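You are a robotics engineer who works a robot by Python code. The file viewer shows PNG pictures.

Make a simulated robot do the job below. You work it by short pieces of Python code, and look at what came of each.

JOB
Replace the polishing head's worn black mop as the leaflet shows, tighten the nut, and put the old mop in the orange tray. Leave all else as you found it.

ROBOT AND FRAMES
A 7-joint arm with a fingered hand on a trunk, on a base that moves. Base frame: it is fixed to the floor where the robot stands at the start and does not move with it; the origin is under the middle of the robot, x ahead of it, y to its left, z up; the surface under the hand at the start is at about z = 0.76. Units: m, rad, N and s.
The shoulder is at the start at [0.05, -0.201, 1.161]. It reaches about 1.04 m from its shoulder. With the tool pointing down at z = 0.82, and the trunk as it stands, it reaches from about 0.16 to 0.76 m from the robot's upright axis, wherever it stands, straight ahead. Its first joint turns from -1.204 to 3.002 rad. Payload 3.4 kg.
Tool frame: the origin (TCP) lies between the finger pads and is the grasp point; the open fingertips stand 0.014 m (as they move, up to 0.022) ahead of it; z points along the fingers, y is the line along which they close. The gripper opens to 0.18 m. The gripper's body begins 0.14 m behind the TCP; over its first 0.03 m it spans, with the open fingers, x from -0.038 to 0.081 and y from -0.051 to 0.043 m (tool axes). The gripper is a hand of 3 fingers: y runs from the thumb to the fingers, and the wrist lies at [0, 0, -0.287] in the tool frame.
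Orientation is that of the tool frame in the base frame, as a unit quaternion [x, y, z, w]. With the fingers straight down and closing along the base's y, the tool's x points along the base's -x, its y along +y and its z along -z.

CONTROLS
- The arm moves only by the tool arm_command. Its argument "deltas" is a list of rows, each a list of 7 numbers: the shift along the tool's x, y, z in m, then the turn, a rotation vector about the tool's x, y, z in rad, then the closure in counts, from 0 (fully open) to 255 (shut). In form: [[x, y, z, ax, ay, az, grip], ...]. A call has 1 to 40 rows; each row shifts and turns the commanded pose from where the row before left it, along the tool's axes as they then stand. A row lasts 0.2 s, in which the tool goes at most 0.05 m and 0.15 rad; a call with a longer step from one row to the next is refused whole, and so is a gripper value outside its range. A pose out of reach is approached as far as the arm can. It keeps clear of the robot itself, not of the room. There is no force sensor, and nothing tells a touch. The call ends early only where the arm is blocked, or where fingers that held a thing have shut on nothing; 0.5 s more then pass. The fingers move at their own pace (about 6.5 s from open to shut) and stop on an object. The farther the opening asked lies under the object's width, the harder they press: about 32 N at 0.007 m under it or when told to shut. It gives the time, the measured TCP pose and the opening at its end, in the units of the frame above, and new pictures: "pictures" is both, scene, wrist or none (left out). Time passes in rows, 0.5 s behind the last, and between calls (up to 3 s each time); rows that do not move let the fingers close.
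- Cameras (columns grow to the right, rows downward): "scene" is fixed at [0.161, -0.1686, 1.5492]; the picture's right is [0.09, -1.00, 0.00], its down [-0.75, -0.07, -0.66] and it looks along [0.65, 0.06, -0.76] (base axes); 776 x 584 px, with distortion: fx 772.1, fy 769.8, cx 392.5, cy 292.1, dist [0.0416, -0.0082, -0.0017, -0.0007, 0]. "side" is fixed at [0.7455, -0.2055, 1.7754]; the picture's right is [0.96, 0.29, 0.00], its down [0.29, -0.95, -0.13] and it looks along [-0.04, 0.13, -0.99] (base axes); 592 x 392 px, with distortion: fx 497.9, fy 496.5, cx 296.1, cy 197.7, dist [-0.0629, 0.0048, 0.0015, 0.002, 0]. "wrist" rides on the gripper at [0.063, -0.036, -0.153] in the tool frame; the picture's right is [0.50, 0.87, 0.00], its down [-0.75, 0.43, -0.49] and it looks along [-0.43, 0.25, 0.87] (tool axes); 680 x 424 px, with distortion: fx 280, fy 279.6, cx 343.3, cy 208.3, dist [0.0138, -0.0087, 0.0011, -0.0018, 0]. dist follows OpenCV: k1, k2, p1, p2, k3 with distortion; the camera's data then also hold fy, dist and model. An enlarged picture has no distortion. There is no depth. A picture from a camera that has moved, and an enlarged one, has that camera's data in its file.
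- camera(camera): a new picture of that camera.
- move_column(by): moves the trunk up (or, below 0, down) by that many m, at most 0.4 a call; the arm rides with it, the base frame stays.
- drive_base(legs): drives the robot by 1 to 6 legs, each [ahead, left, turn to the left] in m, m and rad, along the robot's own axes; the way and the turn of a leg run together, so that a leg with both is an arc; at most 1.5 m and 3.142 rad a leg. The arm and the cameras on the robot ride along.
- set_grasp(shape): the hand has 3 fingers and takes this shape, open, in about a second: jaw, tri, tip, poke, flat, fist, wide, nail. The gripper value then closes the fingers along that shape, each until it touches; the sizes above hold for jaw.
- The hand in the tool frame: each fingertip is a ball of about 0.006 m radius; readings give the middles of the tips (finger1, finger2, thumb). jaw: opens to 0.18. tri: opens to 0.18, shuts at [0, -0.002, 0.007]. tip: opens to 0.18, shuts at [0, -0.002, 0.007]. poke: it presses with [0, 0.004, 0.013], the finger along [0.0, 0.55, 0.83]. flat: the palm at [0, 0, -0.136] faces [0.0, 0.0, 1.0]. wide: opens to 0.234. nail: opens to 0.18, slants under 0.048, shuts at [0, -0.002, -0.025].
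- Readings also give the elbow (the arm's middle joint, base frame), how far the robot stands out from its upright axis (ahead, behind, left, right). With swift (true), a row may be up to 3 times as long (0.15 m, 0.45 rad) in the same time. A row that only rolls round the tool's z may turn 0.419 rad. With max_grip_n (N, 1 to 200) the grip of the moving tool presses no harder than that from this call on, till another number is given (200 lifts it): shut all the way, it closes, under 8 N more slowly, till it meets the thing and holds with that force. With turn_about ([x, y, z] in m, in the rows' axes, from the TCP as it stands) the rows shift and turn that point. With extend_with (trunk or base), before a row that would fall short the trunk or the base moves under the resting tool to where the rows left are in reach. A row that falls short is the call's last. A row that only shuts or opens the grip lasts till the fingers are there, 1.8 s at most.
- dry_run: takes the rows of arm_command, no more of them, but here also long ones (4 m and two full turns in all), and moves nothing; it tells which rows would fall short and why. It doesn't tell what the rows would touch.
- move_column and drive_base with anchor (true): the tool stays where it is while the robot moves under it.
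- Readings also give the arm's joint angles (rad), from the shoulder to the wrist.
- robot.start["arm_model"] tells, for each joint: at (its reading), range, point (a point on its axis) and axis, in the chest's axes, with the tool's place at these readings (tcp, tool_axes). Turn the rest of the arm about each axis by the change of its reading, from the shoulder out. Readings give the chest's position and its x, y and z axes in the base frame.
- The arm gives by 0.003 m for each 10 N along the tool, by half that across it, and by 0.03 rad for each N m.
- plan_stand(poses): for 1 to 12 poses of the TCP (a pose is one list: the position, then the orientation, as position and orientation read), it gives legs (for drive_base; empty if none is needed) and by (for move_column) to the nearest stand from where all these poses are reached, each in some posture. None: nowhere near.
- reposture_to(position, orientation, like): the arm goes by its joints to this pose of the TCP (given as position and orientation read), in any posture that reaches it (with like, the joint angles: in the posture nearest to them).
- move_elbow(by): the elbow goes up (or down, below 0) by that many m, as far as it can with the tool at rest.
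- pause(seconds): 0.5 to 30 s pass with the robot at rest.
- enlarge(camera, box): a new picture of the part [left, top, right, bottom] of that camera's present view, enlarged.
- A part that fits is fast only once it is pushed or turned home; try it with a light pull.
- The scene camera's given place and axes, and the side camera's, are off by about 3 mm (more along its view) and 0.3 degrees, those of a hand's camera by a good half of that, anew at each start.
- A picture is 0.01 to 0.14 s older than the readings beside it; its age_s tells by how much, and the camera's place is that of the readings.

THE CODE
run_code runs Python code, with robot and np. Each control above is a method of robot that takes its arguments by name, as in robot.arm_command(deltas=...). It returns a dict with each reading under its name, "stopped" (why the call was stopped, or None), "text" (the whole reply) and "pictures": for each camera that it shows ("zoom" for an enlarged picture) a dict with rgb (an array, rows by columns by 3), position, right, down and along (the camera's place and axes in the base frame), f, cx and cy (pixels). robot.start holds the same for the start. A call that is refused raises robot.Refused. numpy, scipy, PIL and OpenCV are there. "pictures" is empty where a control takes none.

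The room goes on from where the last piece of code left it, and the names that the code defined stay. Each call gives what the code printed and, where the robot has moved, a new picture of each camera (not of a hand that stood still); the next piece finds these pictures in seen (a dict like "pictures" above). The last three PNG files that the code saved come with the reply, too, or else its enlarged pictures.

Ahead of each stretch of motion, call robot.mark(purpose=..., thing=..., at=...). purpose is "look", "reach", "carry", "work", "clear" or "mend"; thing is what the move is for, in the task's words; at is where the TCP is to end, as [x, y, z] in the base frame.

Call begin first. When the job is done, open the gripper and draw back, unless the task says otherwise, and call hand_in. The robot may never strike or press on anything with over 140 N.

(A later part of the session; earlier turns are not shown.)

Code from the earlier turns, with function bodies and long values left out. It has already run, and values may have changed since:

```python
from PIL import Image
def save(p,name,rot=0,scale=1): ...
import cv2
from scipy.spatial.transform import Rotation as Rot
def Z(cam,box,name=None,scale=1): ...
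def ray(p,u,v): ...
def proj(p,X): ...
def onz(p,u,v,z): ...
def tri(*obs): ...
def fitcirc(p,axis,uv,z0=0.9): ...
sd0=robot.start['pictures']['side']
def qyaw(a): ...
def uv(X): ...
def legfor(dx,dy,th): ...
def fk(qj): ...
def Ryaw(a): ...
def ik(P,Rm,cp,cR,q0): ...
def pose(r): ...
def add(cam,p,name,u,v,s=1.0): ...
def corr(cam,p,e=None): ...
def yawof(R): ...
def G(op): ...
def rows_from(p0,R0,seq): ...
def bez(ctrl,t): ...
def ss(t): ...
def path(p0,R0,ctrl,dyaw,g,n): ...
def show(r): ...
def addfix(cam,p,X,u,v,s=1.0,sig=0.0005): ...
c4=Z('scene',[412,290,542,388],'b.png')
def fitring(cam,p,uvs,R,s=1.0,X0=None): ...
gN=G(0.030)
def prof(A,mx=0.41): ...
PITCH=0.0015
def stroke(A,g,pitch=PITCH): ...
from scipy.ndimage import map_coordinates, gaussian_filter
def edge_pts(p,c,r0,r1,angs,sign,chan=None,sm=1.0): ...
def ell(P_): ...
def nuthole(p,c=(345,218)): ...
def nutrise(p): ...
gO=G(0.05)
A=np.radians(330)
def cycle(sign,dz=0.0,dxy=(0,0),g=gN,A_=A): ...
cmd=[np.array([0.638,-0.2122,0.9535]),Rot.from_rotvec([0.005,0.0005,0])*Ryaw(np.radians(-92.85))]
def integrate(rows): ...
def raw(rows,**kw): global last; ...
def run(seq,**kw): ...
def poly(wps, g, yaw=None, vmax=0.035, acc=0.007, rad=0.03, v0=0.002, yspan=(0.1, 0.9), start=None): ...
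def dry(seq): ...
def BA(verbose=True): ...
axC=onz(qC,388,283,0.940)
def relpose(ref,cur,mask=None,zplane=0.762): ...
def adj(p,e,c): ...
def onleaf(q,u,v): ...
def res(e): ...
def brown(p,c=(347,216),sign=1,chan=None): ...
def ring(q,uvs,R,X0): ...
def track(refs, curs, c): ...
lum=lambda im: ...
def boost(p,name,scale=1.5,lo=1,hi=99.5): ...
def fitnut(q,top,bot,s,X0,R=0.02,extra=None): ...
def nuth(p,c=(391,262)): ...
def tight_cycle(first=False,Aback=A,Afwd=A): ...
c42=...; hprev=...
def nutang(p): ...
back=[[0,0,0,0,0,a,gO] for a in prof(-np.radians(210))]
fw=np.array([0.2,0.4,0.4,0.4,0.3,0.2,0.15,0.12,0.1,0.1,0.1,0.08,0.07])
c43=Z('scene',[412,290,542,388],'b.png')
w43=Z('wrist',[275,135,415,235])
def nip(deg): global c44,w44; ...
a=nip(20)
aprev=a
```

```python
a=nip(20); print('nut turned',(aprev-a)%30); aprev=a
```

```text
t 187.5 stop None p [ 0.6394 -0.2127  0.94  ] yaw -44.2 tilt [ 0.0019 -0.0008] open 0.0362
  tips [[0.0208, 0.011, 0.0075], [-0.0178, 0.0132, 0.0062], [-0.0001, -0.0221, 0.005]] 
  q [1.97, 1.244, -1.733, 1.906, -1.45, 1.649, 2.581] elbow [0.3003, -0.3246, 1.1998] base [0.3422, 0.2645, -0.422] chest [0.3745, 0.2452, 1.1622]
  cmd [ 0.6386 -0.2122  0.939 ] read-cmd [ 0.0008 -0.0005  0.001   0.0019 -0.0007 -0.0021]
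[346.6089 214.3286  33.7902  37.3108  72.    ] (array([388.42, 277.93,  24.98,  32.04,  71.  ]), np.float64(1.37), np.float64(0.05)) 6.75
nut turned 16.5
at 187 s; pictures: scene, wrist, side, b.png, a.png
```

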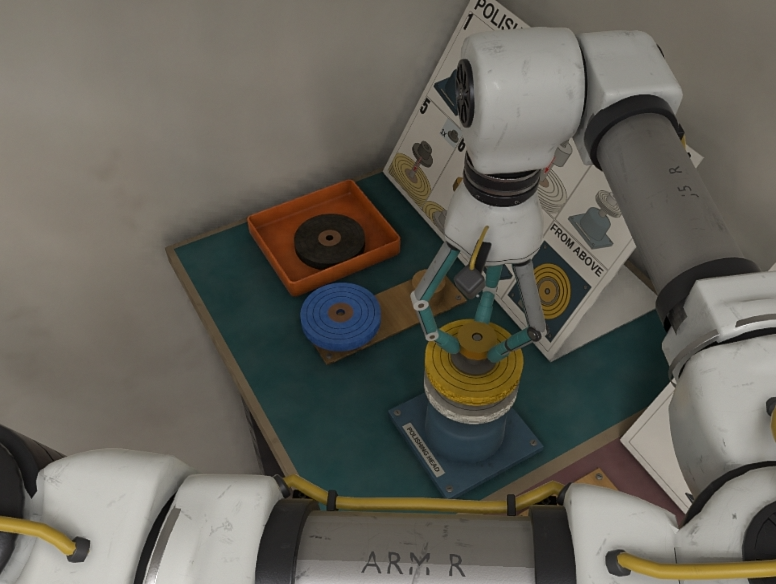

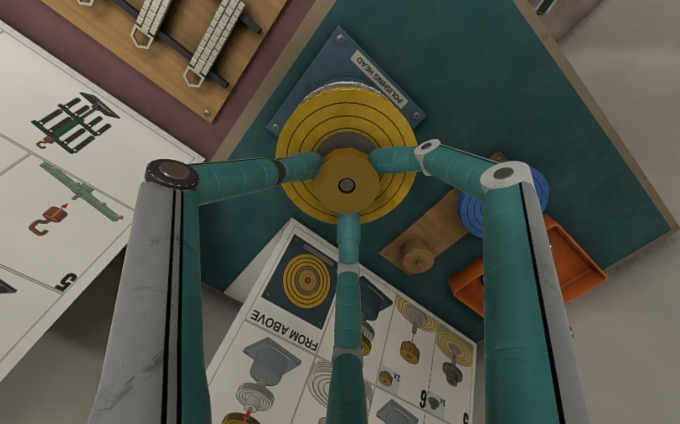

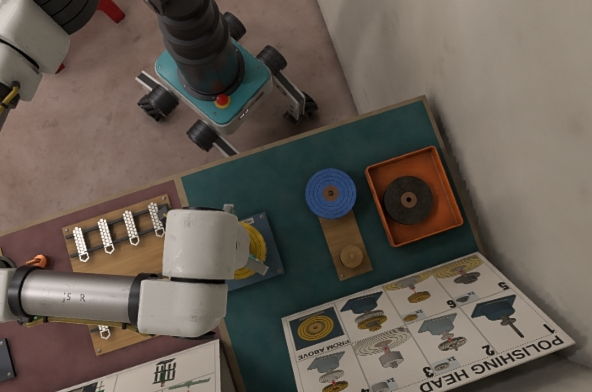

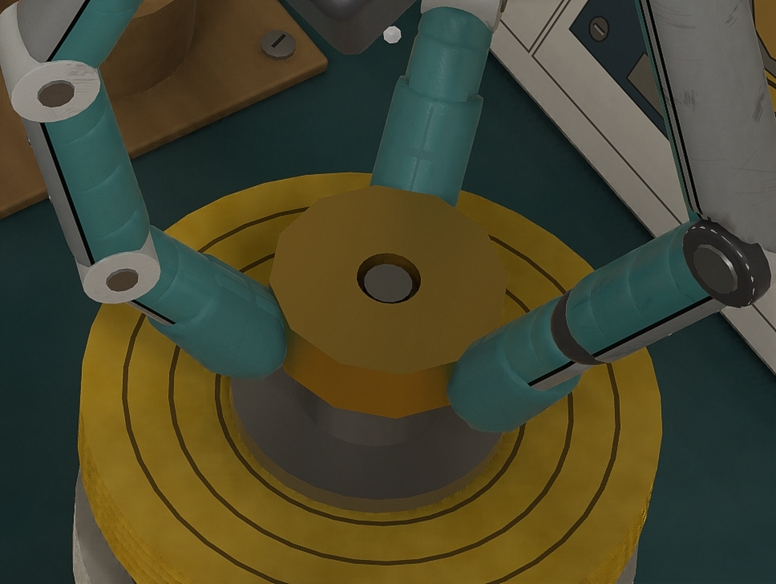

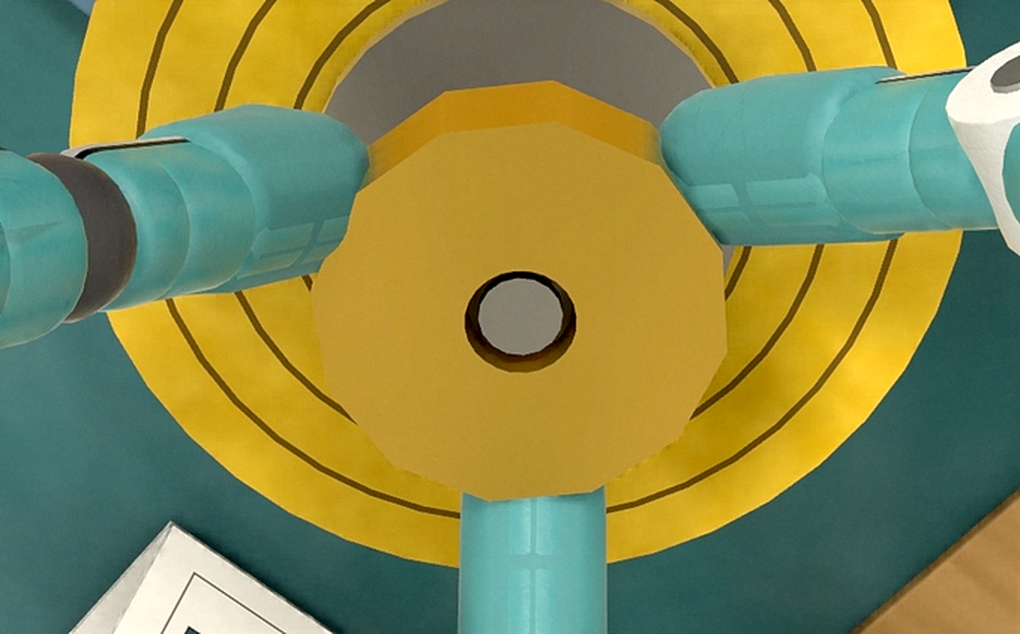

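```python
a=nip(20); print('nut turned',(aprev-a)%30); aprev=a
```

```text
t 188.8 stop None p [ 0.6389 -0.2125  0.9399] yaw -63.4 tilt [-0.0015 -0.0062] open 0.0367
  tips [[0.0217, 0.0093, 0.0067], [-0.0171, 0.0129, 0.0063], [-0.0001, -0.0221, 0.005]] 
  q [1.998, 1.244, -1.772, 1.911, -1.449, 1.635, 2.92] elbow [0.3014, -0.3231, 1.2062] base [0.3422, 0.2645, -0.422] chest [0.3741, 0.2445, 1.1632]
  cmd [ 0.6386 -0.2122  0.939 ] read-cmd [ 0.0003 -0.0003  0.0009 -0.0015 -0.0061  0.0104]
[345.8116 216.44    33.6985  37.3133  72.    ] (array([388.37, 278.15,  25.  ,  32.04,  72.  ]), np.float64(1.31), np.float64(0.05)) 22.25
nut turned 14.5
at 189 s; pictures: scene, wrist, side, b.png, a.png
```

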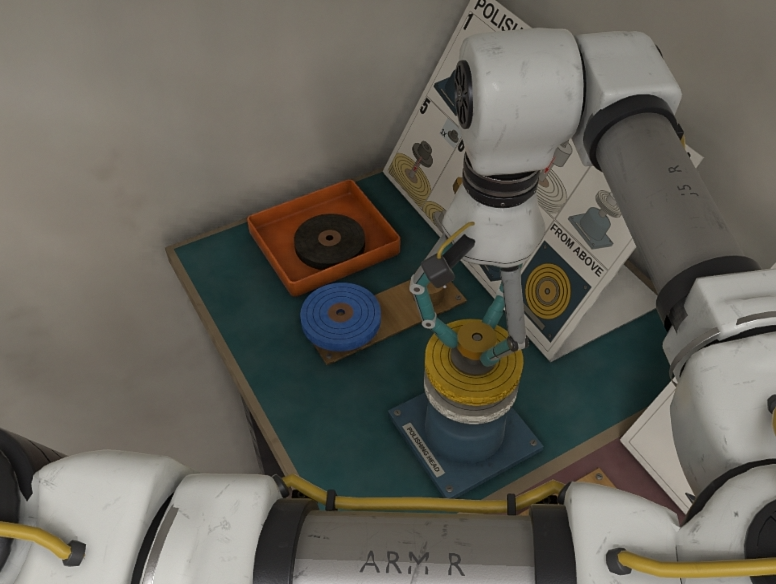

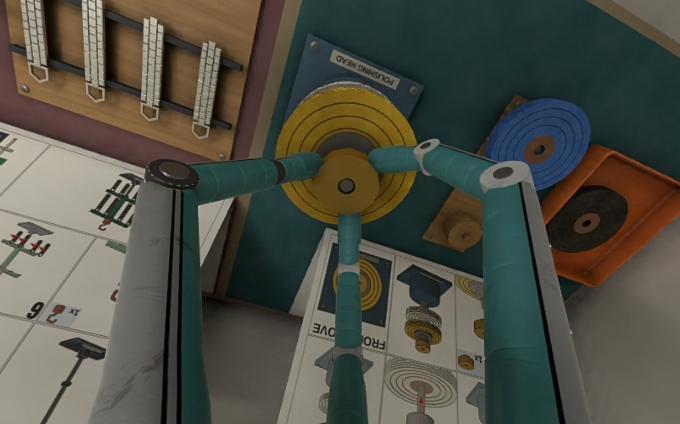

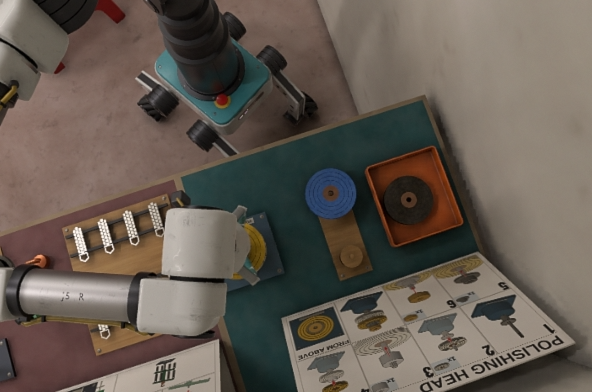

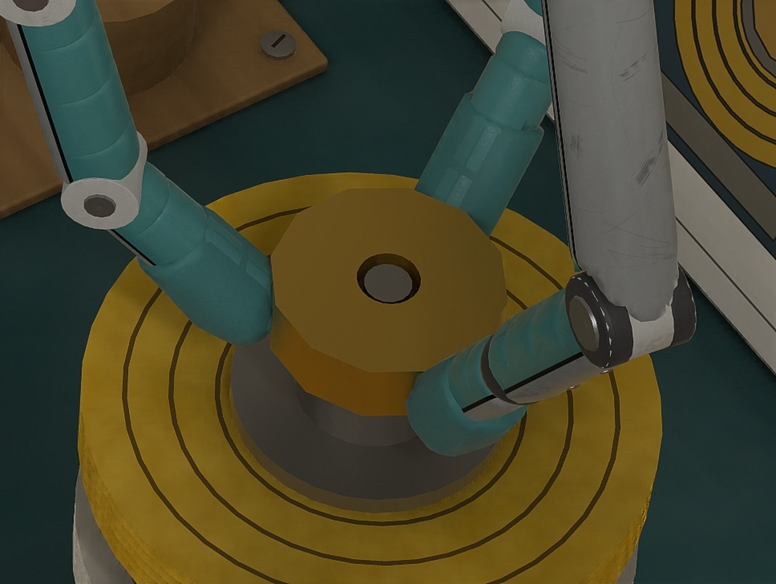

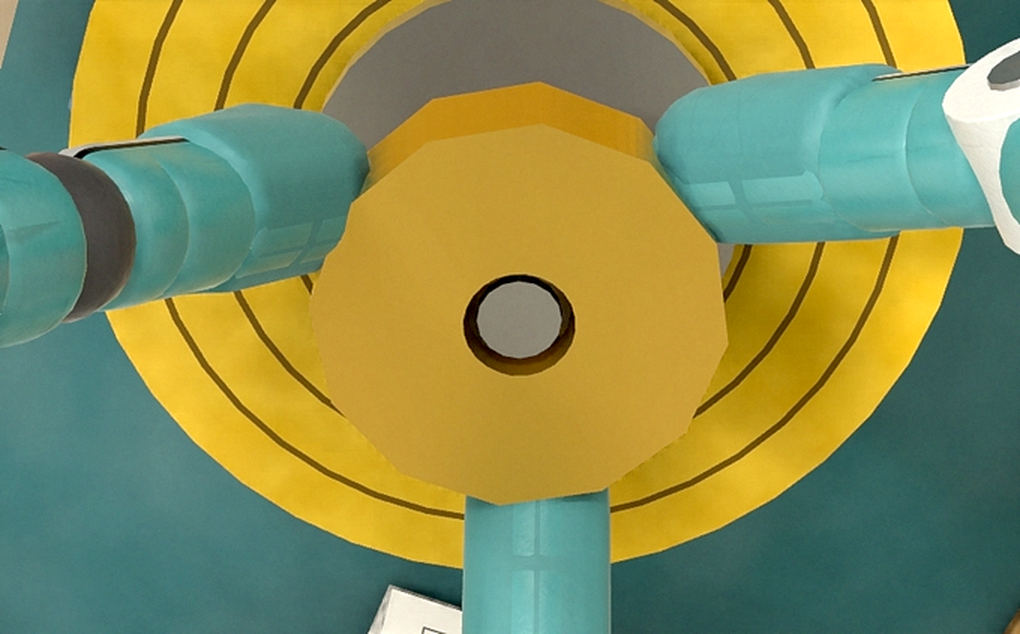

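```python
gT=G(0.026)
back=[[0,0,0,0,0,a,gO] for a in prof(-np.radians(73))]
r=raw([[0,0,0,0,0,0,gO]]+back+[[0,0,0,0,0,0,gT]]*2+[[0,0,0,0,0,a,gT] for a in np.radians(26)*np.array([0.15,0.2,0.25,0.25,0.15])])
gN=gT
c44=Z('scene',[412,290,542,388],'b.png'); w44=Z('wrist',[275,135,415,235]); boost(w44,'a.png')
a=nutang(c44); print(nuthole(w44),nuth(c44,(389,276)),a,'nut turned',(aprev-a)%30); aprev=a
```

```text
t 193.7 stop None p [ 0.6369 -0.2124  0.9416] yaw -16.8 tilt [-0.0023 -0.0017] open 0.0377
  tips [[0.0189, 0.0042, 0.0051], [-0.0164, 0.0179, 0.0059], [-0.0005, -0.0228, 0.0052]] 
  q [1.988, 1.246, -1.761, 1.913, -1.449, 1.642, 2.11] elbow [0.3022, -0.3219, 1.2013] base [0.3422, 0.2645, -0.422] chest [0.3727, 0.2458, 1.1619]
  cmd [ 0.6386 -0.2122  0.939 ] read-cmd [-0.0017 -0.0002  0.0026 -0.0023 -0.0017  0.0042]
[340.2979 222.5629  36.9497  51.1875  36.    ] (array([388.36, 278.1 ,  24.99,  32.02,  72.  ]), np.float64(1.33), np.float64(0.05)) 21.25 nut turned 1.0
at 194 s; pictures: scene, wrist, side, b.png, a.png
```

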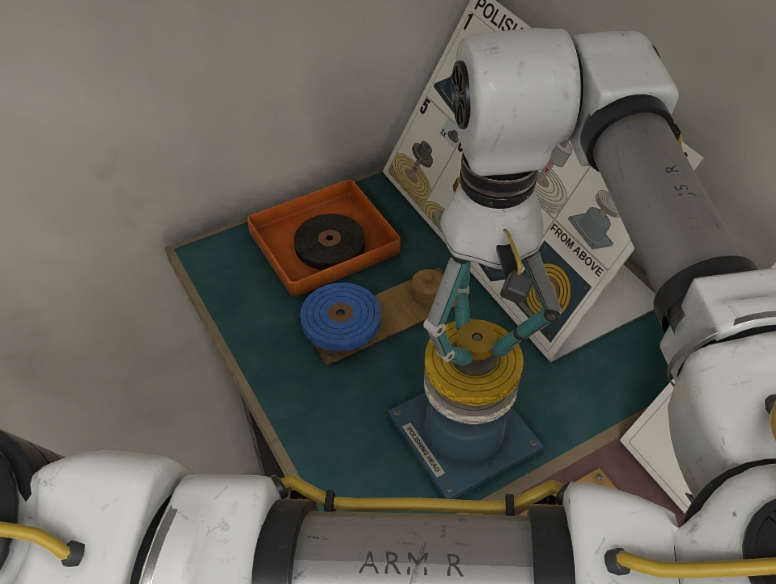

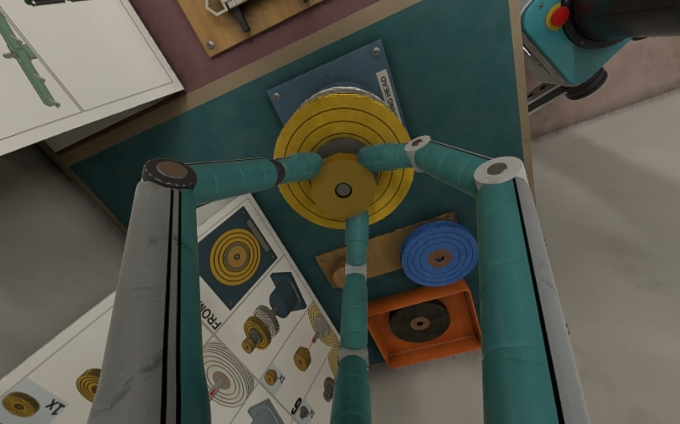

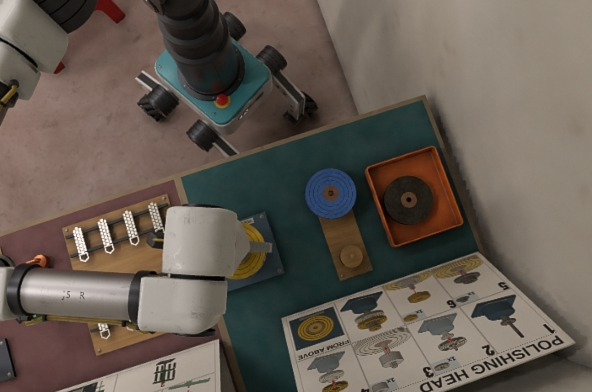

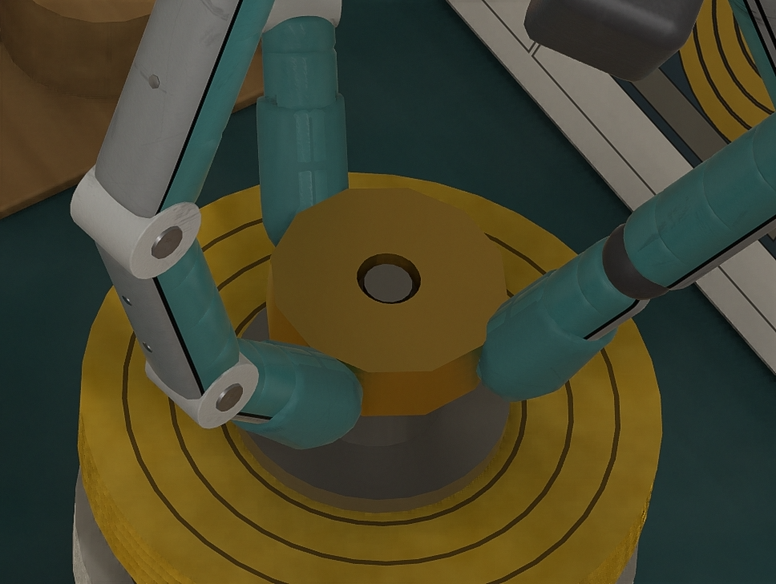

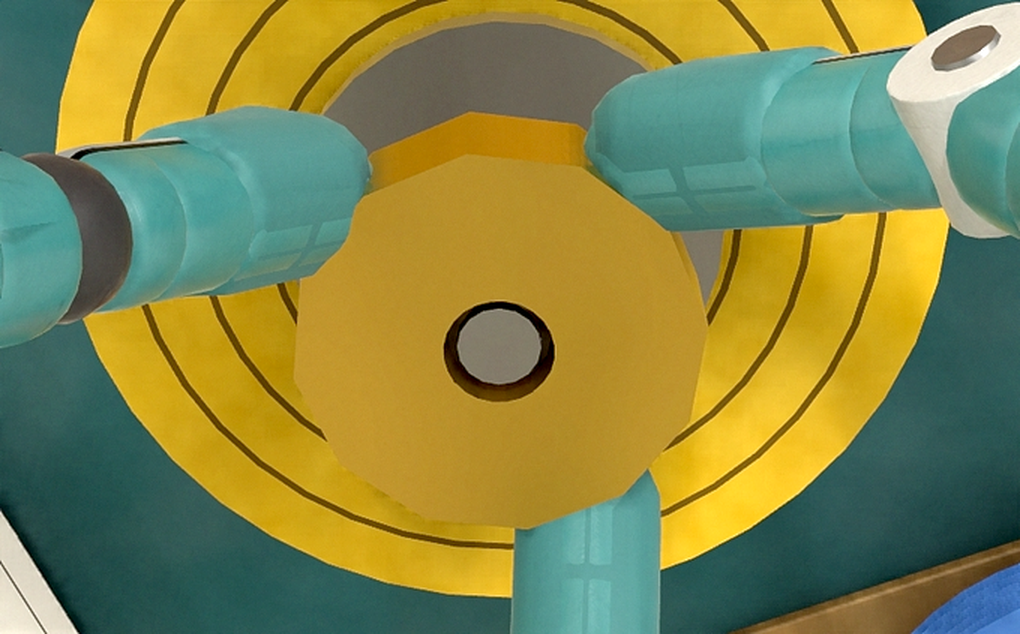

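```python
robot.mark(purpose='clear',thing='nut',at=[0.58,-0.17,1.06])
r=raw([[0,0,0,0,0,0,G(0.058)]])
seq=poly([[cmd[0][0],cmd[0][1],1.0],[0.58,-0.17,1.06]],0.0,rad=[0.035],vmax=0.016,acc=0.003)
r=run(seq)
cE=Z('scene',[400,300,550,450],'a.png'); cE2=Z('scene',[412,290,542,388]); print(nuth(cE2,(389,276)),nutang(cE2))
sE=Z('side',[160,80,500,320],'b.png',1.5); cE3=Z('scene',[240,170,420,370],'c.png')
```

```text
t 195.1 stop None p [ 0.6379 -0.2116  0.9407] yaw -17.1 tilt [-0.0029 -0.0056] open 0.0575
  tips [[0.0311, 0.0167, 0.0076], [-0.0297, 0.0182, 0.0073], [0.0002, -0.0345, 0.0085]] 
  q [1.988, 1.244, -1.759, 1.911, -1.449, 1.641, 2.115] elbow [0.3026, -0.3224, 1.2025] base [0.3422, 0.2645, -0.422] chest [0.3732, 0.2461, 1.162]
  cmd [ 0.6386 -0.2122  0.939 ] read-cmd [-0.0007  0.0006  0.0017 -0.0029 -0.0056 -0.0018]
t 198.5 stop None p [ 0.5786 -0.1685  1.0629] yaw -17.1 tilt [-0.0029 -0.0056] open 0.18
  tips [[0.0831, 0.0479, 0.008], [-0.0825, 0.0478, 0.0081], [0.0004, -0.0973, 0.0081]] 
  q [2.154, 1.267, -1.588, 2.014, -1.25, 1.901, 2.251] elbow [0.285, -0.3186, 1.2292] base [0.3422, 0.2645, -0.422] chest [0.3737, 0.2457, 1.1622]
  cmd [ 0.58 -0.17  1.06] read-cmd [-0.0014  0.0015  0.0029 -0.0029 -0.0056 -0.0018]
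(array([388.43, 277.49,  25.01,  32.04,  72.  ]), np.float64(1.49), np.float64(0.05)) 22.25
at 198 s; pictures: scene, wrist, side, a.png, b.png, c.png
```

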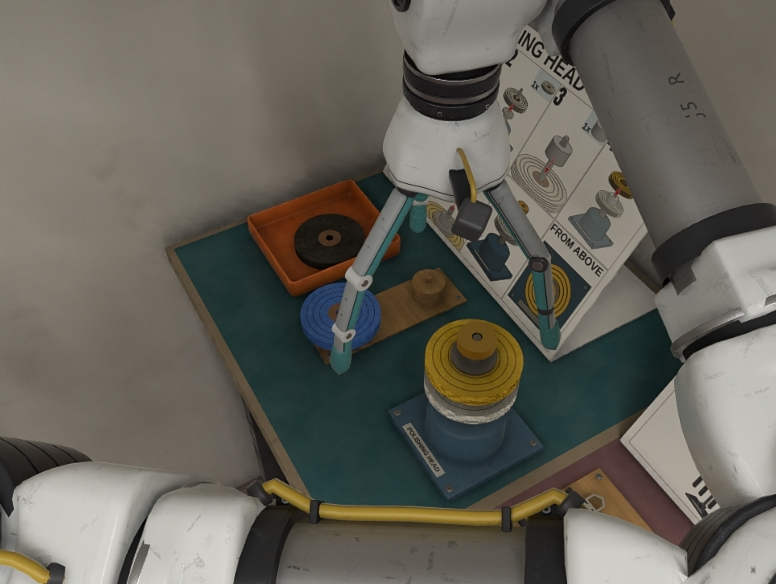

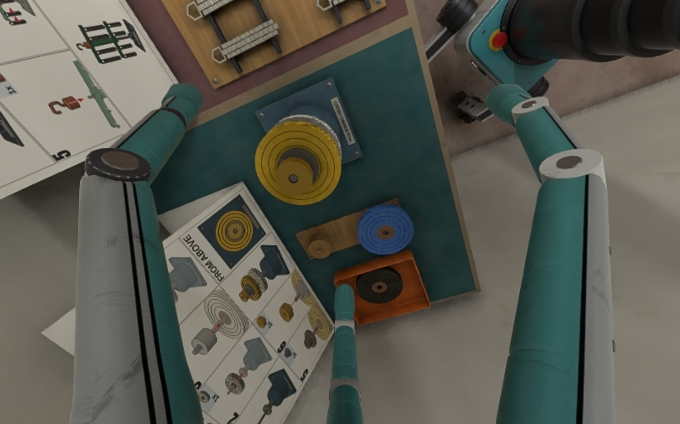

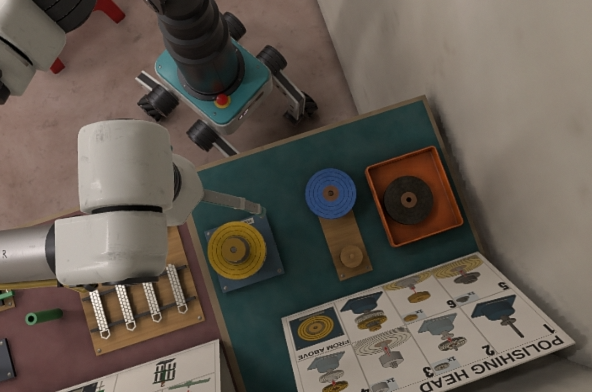

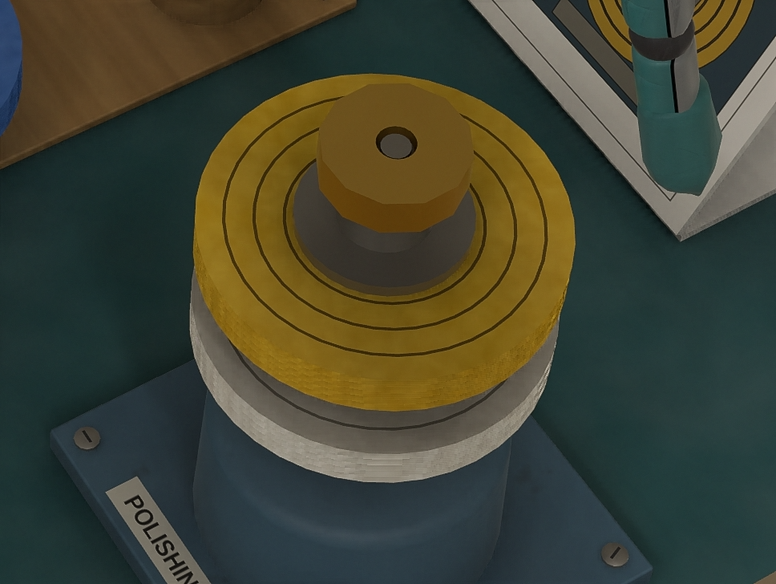

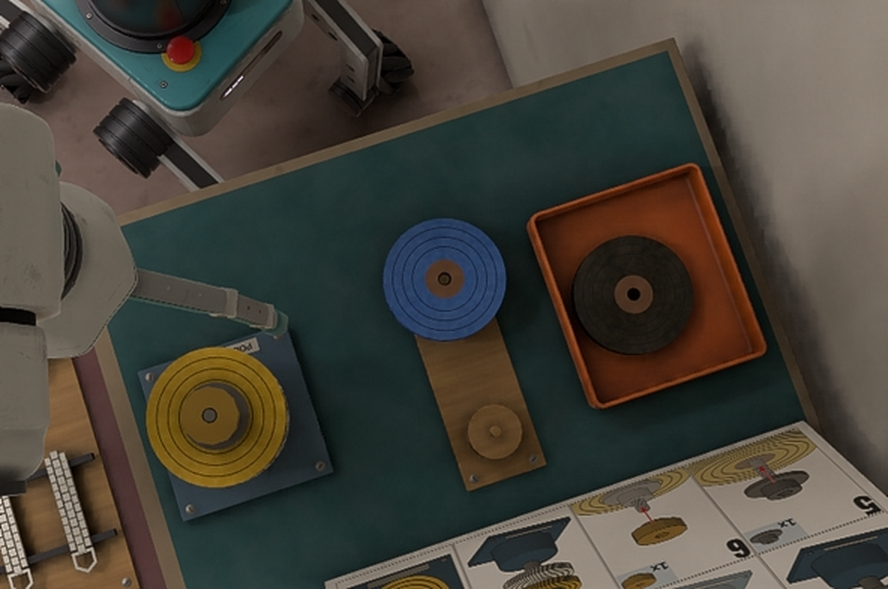

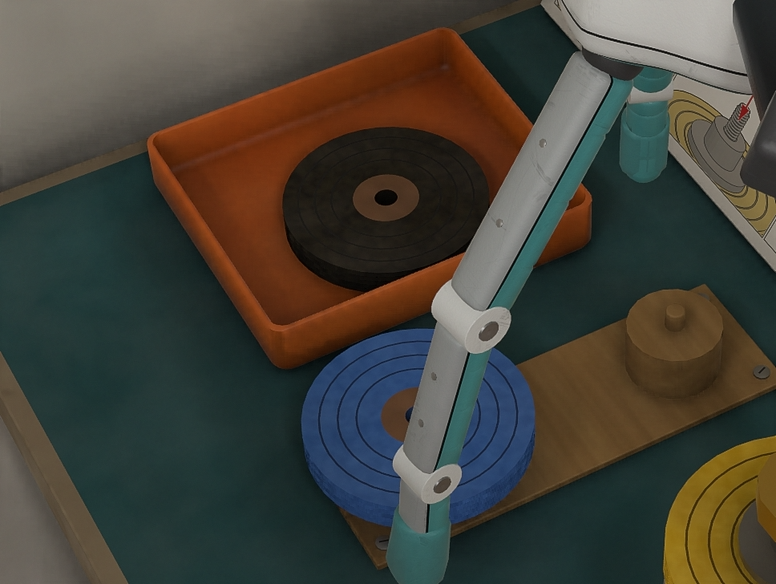

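```python
cr=lambda p:cv2.resize(p['rgb'][165:525,220:530],None,fx=1.6,fy=1.6,interpolation=cv2.INTER_CUBIC)
Image.fromarray(np.clip(np.hstack([cr(c4),cr(c44),cr(cE2)])*1.6,0,255).astype(np.uint8)).save('a.png')
sd1=robot.camera(camera='side')['pictures']['side']
Image.fromarray(np.hstack([sd0['rgb'],sd1['rgb']])).resize((1776,588),Image.LANCZOS).save('b.png')
boost(Z('wrist',[235,100,365,215]),'c.png')
```

```text
at 198 s; pictures: a.png, b.png, c.png
```

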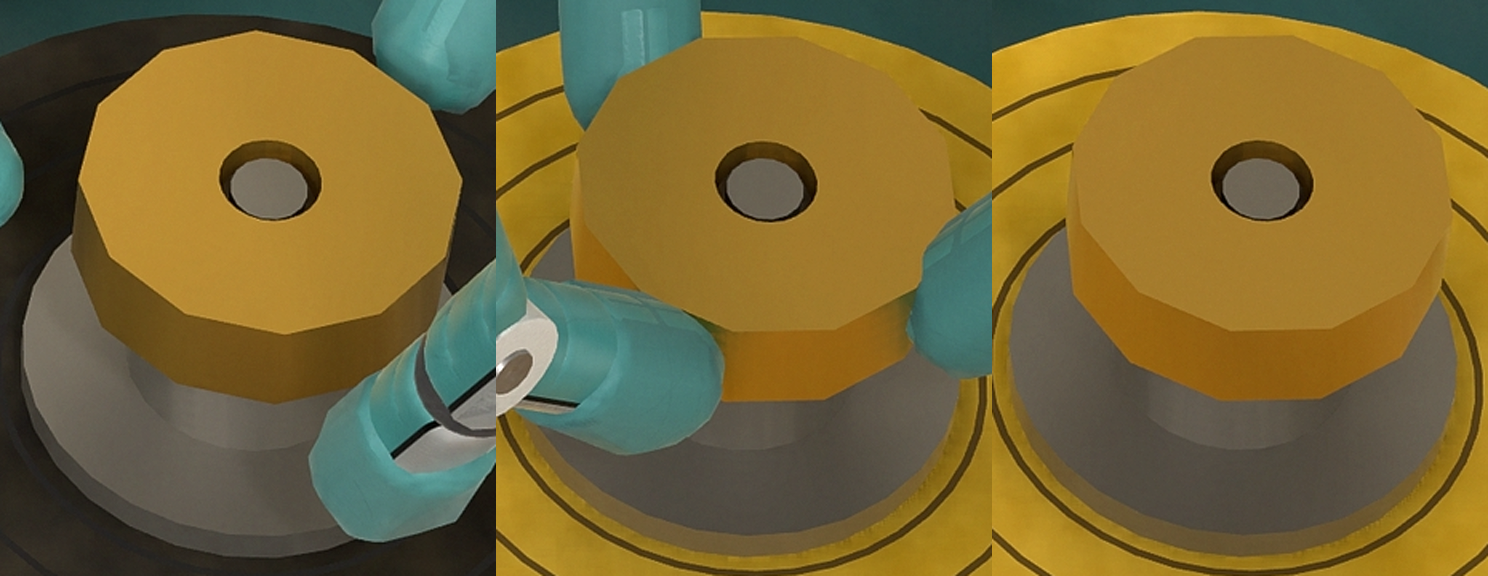

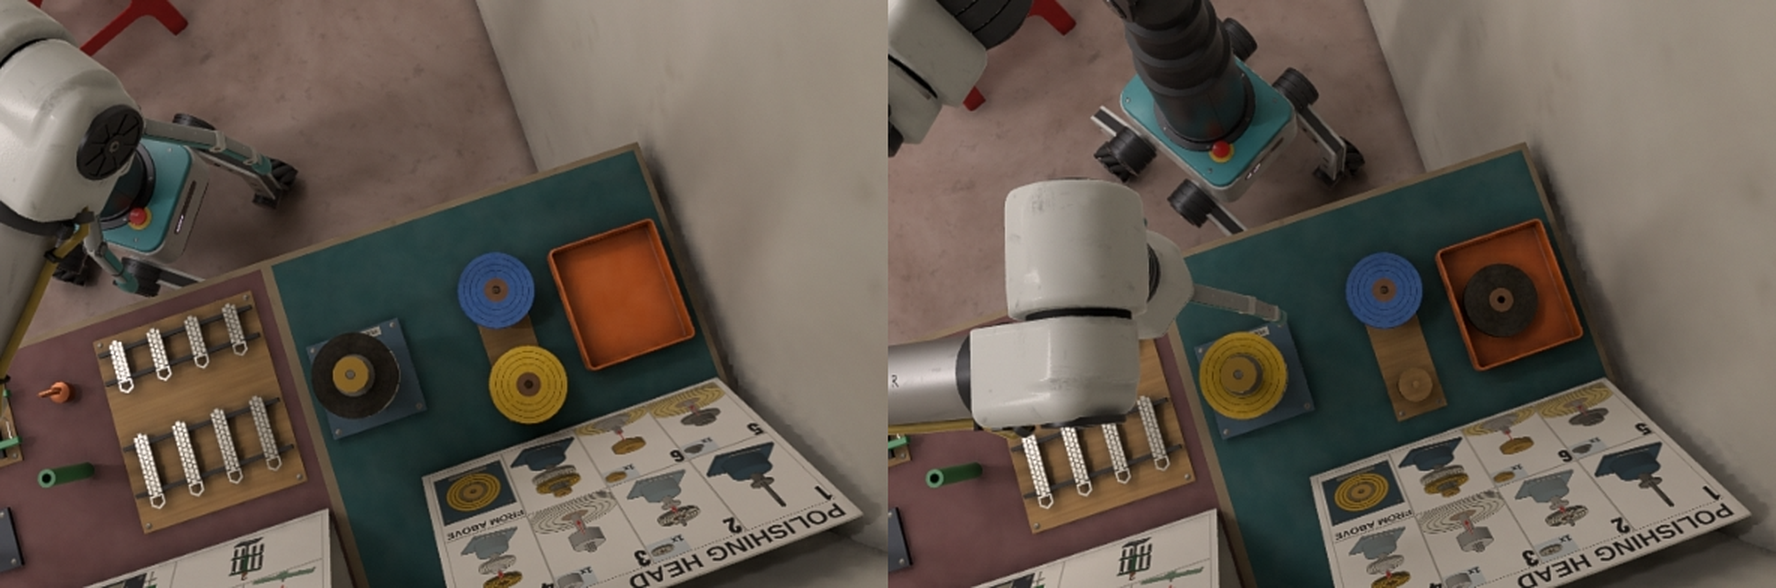

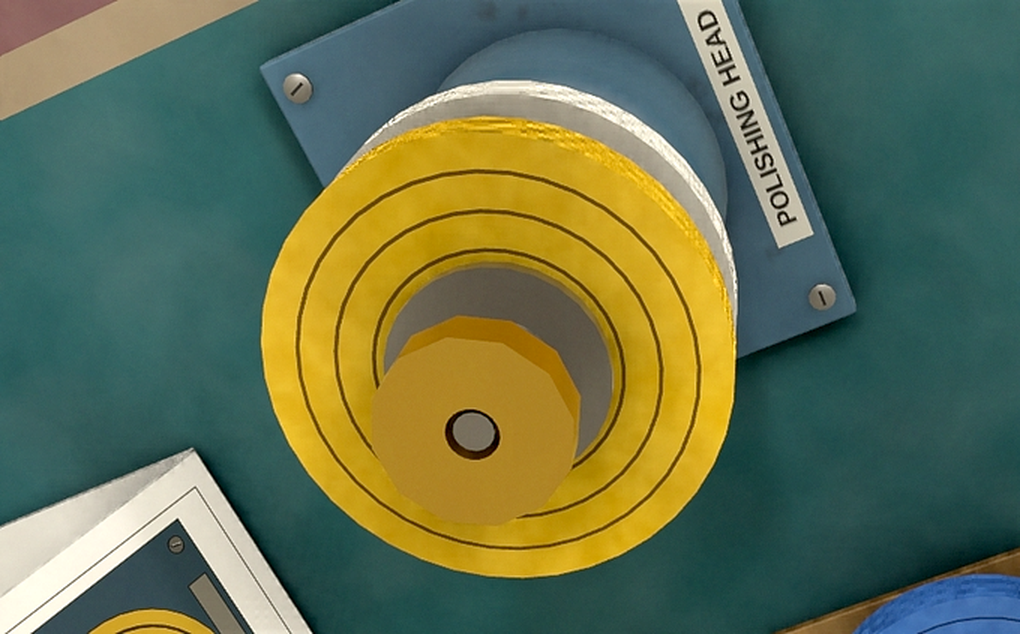

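Request:
hand_in()

```text
Handed in.
```

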